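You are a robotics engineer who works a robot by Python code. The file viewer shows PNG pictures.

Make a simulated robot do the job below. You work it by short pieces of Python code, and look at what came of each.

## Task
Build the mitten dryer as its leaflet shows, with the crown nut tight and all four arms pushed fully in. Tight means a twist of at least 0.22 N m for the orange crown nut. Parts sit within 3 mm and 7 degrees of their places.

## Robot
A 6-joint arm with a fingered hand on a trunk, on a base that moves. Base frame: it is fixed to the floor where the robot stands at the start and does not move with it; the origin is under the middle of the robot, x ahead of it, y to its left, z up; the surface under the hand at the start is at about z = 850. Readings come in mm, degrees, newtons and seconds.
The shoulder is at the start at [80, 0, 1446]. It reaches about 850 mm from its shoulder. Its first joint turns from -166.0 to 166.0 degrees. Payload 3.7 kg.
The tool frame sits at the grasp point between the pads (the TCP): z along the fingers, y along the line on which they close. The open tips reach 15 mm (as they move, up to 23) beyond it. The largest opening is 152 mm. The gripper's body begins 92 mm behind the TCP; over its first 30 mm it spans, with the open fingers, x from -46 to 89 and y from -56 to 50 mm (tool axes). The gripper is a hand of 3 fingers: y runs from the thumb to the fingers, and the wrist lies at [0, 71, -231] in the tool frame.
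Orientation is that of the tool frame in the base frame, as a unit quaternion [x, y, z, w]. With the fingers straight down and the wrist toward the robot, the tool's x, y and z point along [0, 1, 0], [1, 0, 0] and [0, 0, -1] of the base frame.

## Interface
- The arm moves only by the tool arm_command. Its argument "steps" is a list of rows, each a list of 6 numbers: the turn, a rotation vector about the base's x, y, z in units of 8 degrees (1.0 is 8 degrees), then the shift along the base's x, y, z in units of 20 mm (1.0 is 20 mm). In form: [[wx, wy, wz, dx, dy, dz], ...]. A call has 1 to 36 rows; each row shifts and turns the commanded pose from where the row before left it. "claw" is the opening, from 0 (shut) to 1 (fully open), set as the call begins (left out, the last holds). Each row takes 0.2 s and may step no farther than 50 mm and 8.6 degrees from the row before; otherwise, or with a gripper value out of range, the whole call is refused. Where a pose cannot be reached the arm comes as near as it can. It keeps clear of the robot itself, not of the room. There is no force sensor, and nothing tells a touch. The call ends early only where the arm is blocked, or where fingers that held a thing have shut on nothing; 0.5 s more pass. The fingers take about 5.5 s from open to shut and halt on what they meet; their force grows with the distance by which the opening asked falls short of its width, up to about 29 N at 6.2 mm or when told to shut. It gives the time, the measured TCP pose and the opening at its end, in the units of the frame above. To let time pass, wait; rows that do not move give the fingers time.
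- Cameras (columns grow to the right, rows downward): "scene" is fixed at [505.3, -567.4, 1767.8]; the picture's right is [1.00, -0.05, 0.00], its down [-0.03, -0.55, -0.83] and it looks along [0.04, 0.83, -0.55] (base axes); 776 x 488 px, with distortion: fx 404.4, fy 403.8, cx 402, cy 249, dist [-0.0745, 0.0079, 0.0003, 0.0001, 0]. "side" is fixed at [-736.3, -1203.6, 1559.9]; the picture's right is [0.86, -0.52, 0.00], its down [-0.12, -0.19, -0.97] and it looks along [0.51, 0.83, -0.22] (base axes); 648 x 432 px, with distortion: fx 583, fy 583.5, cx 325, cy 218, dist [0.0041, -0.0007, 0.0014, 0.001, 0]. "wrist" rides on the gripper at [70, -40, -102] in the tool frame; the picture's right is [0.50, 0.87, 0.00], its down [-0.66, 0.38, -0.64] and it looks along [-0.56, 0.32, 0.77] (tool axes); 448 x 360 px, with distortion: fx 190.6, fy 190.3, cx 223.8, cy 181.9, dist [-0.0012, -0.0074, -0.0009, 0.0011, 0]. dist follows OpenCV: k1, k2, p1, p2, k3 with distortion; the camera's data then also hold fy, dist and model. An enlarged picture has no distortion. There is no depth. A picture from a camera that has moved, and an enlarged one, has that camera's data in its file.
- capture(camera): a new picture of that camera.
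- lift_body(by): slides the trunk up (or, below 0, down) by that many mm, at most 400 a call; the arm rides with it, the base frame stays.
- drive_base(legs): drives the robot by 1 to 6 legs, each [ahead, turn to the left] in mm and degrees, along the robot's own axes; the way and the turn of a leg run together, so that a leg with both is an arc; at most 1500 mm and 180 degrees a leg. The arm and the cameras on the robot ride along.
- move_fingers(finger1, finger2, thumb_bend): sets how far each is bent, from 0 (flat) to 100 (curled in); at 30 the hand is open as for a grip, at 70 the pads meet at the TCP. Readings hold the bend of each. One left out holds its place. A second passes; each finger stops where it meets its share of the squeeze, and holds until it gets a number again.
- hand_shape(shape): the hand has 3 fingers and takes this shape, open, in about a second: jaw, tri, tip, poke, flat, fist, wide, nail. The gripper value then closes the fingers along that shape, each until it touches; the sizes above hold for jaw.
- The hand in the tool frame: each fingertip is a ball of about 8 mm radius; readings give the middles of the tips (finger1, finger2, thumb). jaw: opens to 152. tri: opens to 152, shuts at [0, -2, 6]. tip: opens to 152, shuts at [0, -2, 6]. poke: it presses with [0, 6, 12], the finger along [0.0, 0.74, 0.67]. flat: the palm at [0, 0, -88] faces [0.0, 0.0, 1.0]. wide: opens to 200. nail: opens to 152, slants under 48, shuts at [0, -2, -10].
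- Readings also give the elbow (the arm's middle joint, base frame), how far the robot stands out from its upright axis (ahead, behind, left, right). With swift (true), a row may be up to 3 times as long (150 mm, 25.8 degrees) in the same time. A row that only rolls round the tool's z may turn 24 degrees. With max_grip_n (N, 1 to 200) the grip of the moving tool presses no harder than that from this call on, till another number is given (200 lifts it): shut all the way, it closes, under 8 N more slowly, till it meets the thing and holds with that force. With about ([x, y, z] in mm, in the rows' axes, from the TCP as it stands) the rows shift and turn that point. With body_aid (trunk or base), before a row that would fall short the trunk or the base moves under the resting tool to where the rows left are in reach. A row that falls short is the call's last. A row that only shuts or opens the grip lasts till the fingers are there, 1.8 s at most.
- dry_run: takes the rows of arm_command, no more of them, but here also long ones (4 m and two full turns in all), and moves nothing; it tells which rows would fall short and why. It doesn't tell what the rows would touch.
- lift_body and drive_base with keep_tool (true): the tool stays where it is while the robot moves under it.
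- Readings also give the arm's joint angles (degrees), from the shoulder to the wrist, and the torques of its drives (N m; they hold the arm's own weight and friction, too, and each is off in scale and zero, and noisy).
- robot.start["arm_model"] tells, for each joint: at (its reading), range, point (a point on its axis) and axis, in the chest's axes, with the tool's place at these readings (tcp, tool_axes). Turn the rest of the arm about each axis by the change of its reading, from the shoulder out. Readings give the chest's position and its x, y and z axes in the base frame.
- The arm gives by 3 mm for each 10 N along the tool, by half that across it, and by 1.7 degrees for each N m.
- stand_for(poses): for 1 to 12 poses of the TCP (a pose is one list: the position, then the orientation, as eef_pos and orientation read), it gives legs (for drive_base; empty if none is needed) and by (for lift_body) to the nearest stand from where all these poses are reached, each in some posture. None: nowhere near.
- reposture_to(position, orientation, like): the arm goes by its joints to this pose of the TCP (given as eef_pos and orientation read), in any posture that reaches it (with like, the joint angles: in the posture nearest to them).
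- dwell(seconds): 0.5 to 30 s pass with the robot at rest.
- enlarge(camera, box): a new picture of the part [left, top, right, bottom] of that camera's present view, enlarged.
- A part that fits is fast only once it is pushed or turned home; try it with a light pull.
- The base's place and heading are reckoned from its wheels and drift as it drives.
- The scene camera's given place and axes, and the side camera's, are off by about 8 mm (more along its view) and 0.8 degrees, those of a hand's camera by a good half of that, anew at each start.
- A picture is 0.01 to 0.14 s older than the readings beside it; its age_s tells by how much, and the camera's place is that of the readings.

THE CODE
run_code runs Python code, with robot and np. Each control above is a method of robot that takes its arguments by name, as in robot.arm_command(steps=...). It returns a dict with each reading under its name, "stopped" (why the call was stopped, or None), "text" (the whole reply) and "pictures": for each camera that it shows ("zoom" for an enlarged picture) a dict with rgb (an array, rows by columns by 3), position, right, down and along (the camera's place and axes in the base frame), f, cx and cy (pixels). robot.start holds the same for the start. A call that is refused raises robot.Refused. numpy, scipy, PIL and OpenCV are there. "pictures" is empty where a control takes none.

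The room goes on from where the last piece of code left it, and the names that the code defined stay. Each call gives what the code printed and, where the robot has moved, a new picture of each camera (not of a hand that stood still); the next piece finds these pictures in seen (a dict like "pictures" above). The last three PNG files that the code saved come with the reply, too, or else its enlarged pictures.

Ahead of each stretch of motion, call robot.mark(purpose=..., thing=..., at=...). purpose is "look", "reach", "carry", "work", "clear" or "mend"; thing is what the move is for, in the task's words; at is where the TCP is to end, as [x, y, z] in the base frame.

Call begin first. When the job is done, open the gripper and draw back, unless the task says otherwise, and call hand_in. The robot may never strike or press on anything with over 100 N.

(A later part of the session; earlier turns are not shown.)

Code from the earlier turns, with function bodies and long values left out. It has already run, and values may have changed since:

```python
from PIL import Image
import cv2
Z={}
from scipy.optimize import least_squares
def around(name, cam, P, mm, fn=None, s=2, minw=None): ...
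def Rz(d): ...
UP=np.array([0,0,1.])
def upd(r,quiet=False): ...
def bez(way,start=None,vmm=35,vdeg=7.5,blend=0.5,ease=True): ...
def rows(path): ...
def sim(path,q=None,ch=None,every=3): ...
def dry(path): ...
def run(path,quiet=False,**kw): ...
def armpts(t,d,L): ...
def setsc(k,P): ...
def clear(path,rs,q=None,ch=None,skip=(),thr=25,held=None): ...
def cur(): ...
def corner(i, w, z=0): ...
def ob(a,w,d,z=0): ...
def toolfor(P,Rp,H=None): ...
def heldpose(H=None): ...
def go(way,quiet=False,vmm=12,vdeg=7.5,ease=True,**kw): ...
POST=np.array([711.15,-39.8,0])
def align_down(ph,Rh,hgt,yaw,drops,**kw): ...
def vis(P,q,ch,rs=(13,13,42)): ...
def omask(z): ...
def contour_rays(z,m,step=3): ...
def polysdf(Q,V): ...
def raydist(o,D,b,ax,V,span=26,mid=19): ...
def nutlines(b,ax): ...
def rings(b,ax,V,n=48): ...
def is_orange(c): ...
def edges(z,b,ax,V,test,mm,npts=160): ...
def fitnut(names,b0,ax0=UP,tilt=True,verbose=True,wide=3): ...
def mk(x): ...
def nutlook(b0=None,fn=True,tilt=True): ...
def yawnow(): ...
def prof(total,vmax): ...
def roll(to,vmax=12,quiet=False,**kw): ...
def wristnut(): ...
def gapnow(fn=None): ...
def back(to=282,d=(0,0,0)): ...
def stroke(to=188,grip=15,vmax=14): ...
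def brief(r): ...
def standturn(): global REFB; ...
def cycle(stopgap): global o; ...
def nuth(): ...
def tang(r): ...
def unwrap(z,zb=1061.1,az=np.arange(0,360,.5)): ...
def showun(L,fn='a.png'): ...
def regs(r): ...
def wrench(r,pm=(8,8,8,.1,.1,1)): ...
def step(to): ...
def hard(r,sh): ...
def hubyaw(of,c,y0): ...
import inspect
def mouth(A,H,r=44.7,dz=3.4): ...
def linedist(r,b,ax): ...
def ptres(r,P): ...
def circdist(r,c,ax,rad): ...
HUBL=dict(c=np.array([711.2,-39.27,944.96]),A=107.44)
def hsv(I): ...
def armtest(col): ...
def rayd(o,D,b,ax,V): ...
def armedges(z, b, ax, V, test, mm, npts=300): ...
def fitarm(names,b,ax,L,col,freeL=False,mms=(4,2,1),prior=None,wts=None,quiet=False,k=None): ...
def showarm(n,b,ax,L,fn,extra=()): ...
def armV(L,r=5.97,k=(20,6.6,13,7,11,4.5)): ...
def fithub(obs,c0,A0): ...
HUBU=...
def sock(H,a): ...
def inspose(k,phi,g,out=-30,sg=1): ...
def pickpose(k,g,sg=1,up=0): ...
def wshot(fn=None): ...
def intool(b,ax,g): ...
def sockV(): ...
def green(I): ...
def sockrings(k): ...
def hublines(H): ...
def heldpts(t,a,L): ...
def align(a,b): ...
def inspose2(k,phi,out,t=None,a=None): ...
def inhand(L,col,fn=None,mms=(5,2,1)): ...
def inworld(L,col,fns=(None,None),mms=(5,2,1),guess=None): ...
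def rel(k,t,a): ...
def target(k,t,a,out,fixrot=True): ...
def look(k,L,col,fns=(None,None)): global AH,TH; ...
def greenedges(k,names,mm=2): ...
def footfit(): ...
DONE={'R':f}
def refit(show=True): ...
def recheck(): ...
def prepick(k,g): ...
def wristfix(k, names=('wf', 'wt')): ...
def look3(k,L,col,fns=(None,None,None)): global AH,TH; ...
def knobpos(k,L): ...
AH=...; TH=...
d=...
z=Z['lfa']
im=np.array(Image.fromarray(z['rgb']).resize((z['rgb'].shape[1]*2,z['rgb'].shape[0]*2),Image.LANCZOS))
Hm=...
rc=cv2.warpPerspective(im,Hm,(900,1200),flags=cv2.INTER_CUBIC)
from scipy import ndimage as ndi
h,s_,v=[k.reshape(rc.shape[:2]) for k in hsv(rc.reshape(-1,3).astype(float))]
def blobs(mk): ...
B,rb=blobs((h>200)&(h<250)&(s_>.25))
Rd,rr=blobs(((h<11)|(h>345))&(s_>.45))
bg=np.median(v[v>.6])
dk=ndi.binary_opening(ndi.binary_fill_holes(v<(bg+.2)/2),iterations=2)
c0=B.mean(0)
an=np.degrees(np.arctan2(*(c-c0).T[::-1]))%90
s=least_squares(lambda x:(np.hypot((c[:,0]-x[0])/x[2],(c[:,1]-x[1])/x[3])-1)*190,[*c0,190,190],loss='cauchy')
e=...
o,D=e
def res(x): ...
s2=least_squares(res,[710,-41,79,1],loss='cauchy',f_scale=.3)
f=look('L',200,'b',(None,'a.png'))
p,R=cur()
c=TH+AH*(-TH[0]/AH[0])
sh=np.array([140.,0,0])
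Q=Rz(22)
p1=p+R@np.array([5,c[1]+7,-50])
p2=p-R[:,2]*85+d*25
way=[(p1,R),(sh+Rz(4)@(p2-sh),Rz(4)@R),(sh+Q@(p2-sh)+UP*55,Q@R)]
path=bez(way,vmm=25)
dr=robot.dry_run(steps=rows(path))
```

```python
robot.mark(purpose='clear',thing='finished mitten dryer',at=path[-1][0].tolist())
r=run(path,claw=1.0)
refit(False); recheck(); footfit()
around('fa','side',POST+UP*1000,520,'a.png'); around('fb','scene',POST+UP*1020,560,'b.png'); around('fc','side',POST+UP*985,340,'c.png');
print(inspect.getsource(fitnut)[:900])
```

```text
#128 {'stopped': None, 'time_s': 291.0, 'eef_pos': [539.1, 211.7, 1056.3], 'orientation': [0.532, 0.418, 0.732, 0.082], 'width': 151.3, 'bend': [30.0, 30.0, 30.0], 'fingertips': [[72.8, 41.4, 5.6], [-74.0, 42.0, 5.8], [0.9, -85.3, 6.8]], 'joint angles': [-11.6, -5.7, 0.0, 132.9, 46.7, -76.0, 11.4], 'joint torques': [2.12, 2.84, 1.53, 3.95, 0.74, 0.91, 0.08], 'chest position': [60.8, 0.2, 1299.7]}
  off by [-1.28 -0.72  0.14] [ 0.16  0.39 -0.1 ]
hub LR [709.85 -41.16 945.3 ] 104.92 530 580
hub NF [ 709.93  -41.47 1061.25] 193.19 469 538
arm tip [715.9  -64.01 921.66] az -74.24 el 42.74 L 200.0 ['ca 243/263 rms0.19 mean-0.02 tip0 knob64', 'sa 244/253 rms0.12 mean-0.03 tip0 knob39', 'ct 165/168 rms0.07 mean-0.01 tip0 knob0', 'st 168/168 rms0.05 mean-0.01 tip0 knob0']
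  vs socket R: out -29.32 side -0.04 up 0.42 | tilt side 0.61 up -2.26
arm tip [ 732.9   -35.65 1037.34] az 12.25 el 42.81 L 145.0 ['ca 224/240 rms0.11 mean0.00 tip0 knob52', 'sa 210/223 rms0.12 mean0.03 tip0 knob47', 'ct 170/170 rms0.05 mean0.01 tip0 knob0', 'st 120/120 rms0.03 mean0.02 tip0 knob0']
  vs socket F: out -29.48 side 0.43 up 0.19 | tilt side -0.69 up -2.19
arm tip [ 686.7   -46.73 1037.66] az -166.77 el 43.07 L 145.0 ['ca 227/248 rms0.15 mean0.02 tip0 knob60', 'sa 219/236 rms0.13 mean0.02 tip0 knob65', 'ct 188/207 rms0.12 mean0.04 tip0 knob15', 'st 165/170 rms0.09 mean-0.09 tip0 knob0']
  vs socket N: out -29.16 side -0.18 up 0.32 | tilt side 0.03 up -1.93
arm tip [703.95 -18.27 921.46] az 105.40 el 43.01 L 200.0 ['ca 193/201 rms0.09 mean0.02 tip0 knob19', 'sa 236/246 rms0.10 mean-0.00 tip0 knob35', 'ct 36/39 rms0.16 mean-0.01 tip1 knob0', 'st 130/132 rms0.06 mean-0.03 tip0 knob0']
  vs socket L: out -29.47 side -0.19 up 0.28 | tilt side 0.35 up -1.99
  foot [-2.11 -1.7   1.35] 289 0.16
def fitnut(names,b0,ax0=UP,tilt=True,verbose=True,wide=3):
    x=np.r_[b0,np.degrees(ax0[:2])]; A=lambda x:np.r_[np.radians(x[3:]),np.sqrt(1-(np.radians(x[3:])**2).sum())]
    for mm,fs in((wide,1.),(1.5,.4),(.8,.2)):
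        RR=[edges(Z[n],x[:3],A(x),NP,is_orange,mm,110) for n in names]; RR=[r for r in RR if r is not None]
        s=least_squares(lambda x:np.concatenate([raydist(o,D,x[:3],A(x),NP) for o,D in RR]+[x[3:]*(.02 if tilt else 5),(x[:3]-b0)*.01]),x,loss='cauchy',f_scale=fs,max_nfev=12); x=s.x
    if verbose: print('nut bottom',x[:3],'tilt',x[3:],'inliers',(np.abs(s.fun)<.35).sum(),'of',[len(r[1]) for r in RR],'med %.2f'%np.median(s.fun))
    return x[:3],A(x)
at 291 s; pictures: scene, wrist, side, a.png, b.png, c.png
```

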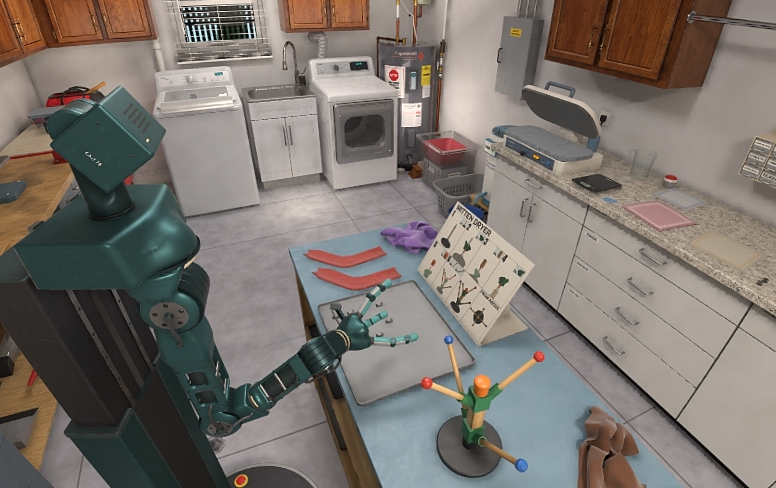

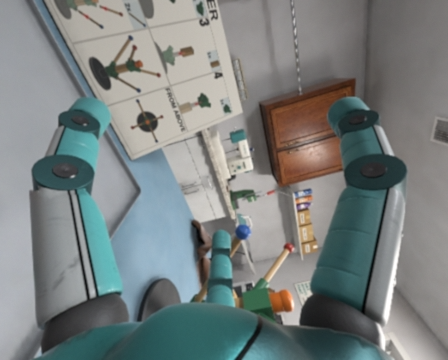

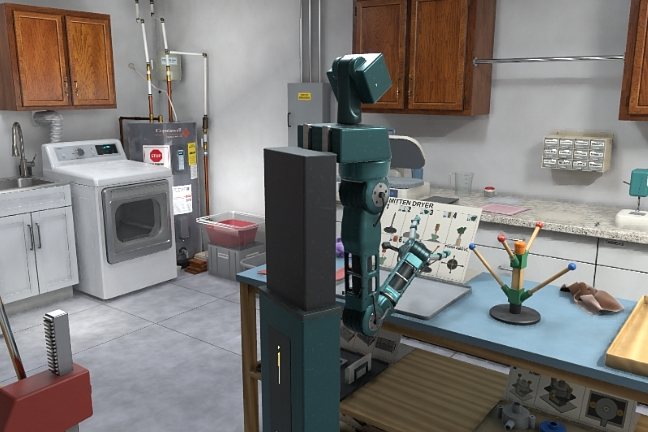

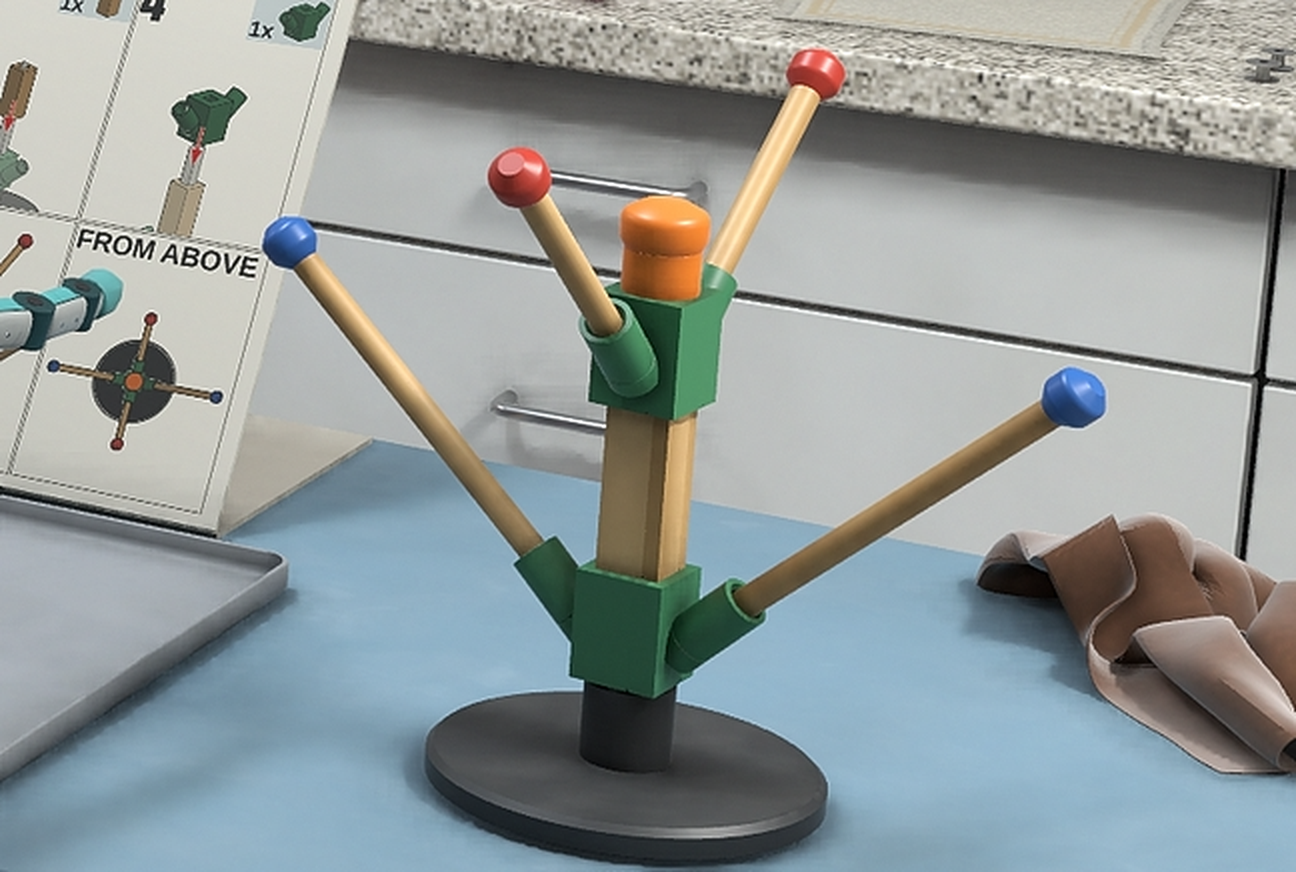

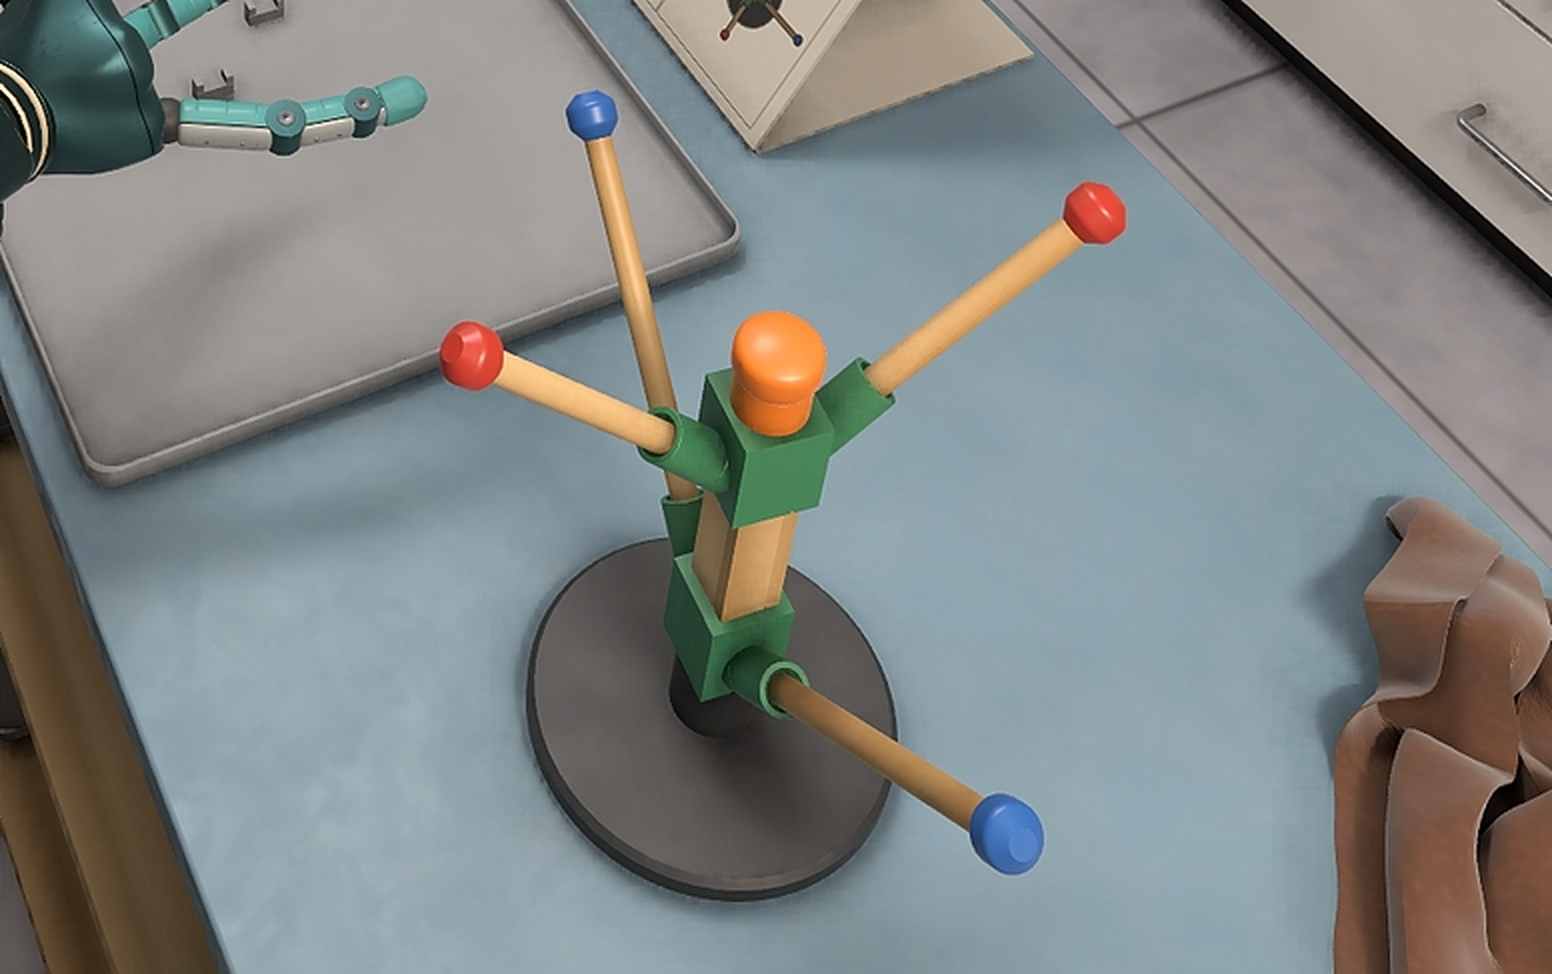

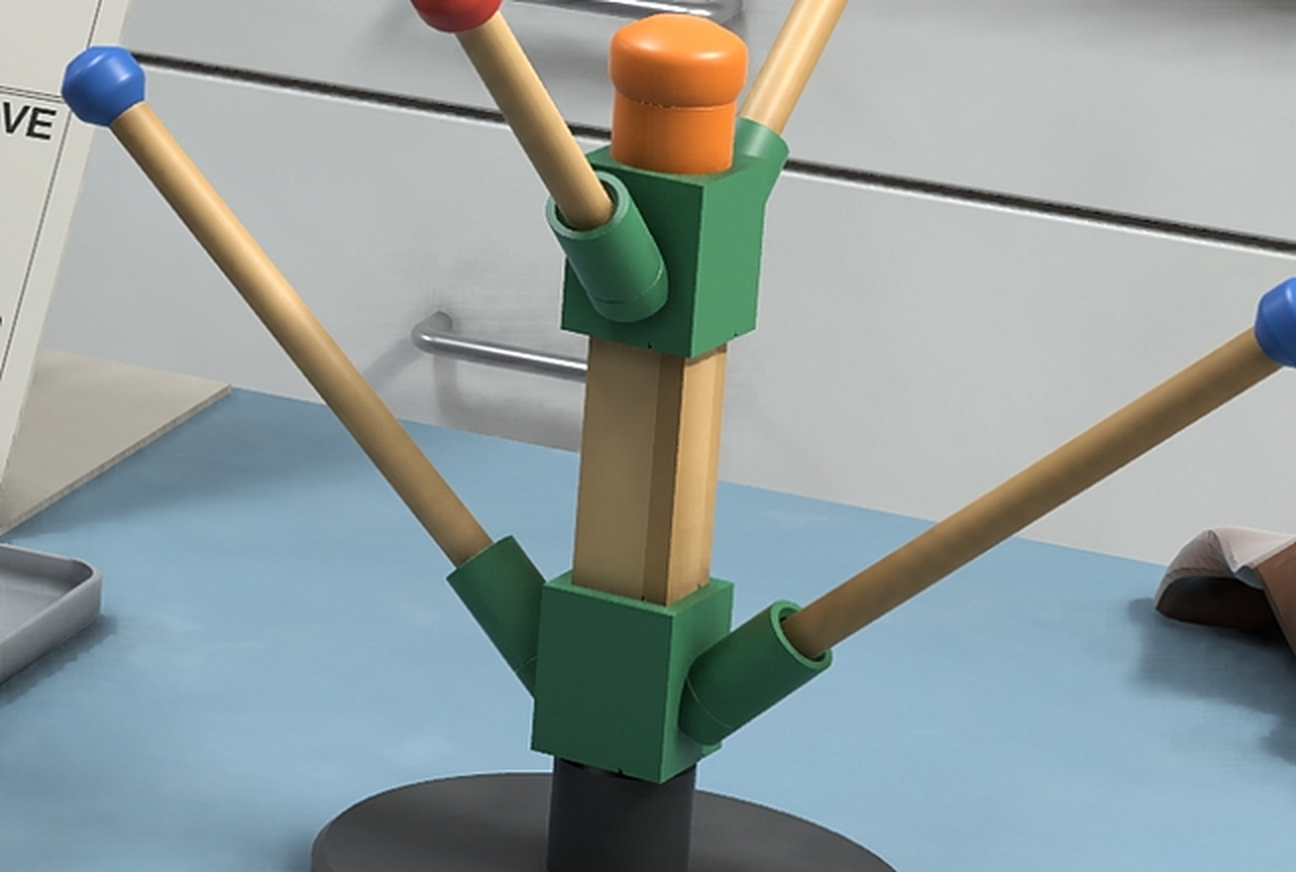

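```python
fitnut(['cn','sn'],POST+UP*1061)
P=HUBU['c']+UP*19; around('cn2','scene',P,150,'a.png'); around('sn2','side',P,140,'b.png'); fitnut(['cn2','sn2'],HUBU['c']);
```

```text
nut bottom [ 711.02  -39.87 1060.52] tilt [0.17 0.11] inliers 155 of [77, 80] med -0.02
nut bottom [ 709.99  -41.29 1060.88] tilt [ 0.06 -0.07] inliers 222 of [110, 110] med -0.02
at 291 s; pictures: a.png, b.png
```

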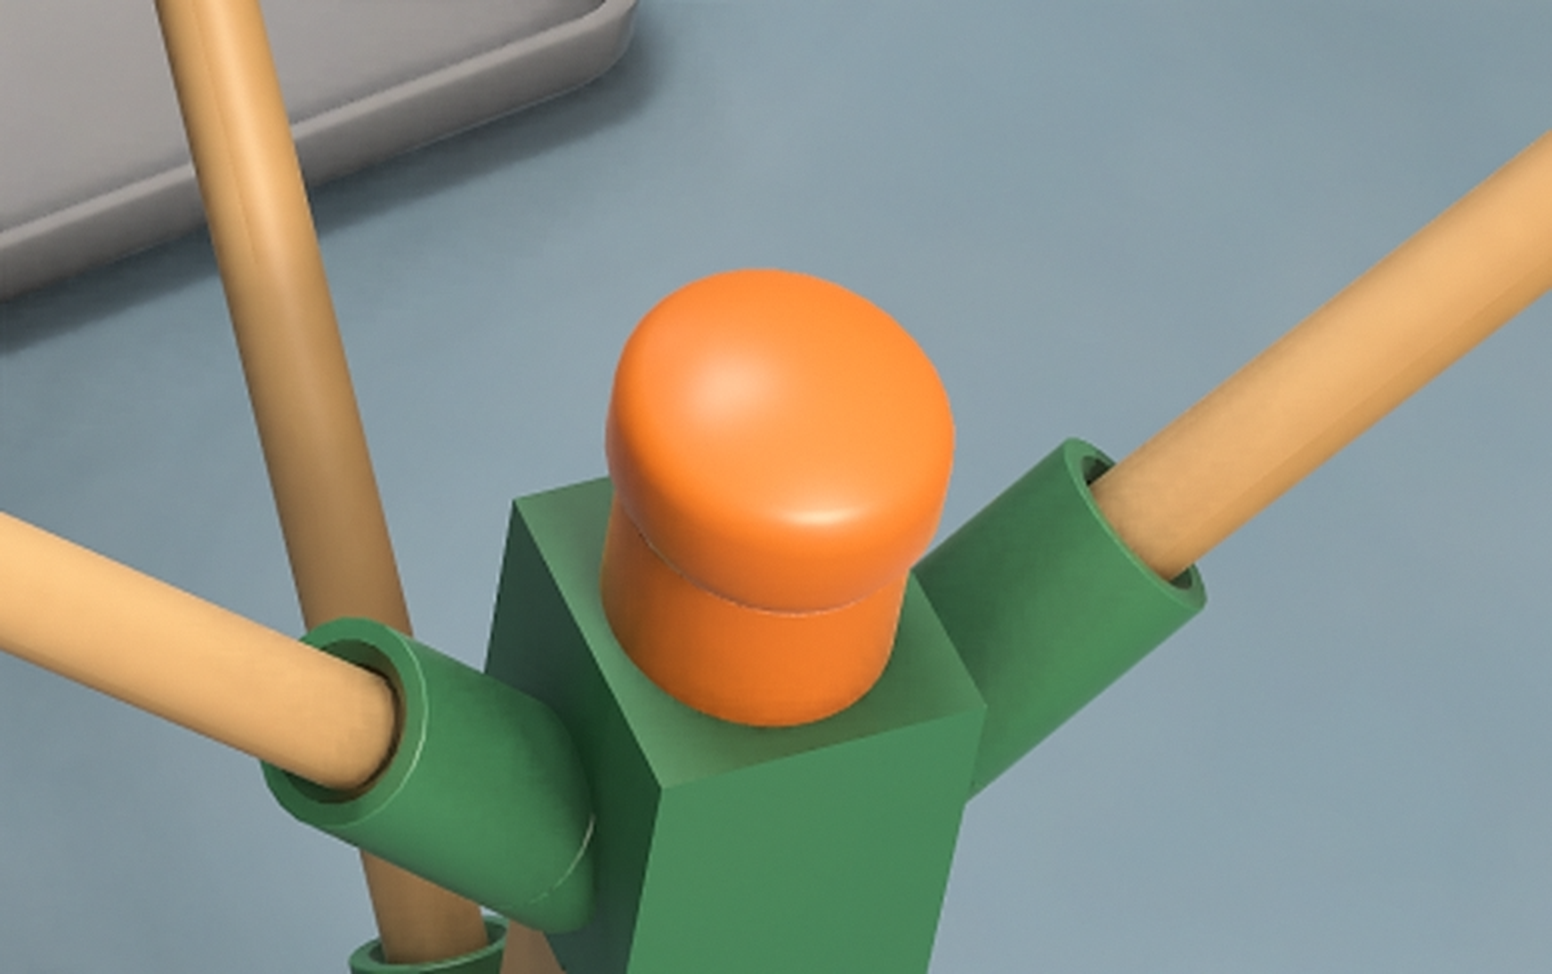

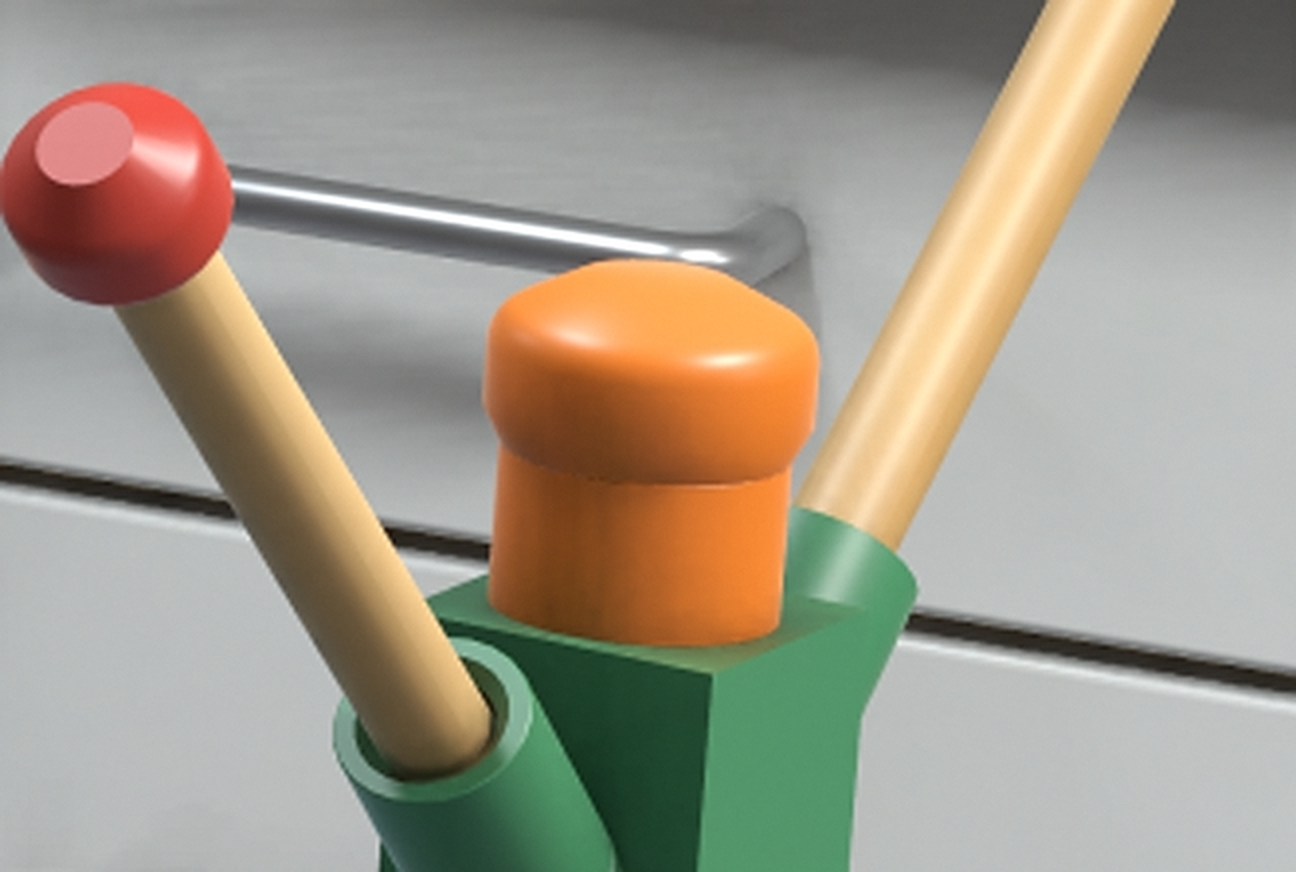

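Request:
hand_in()

```text
Handed in.
```

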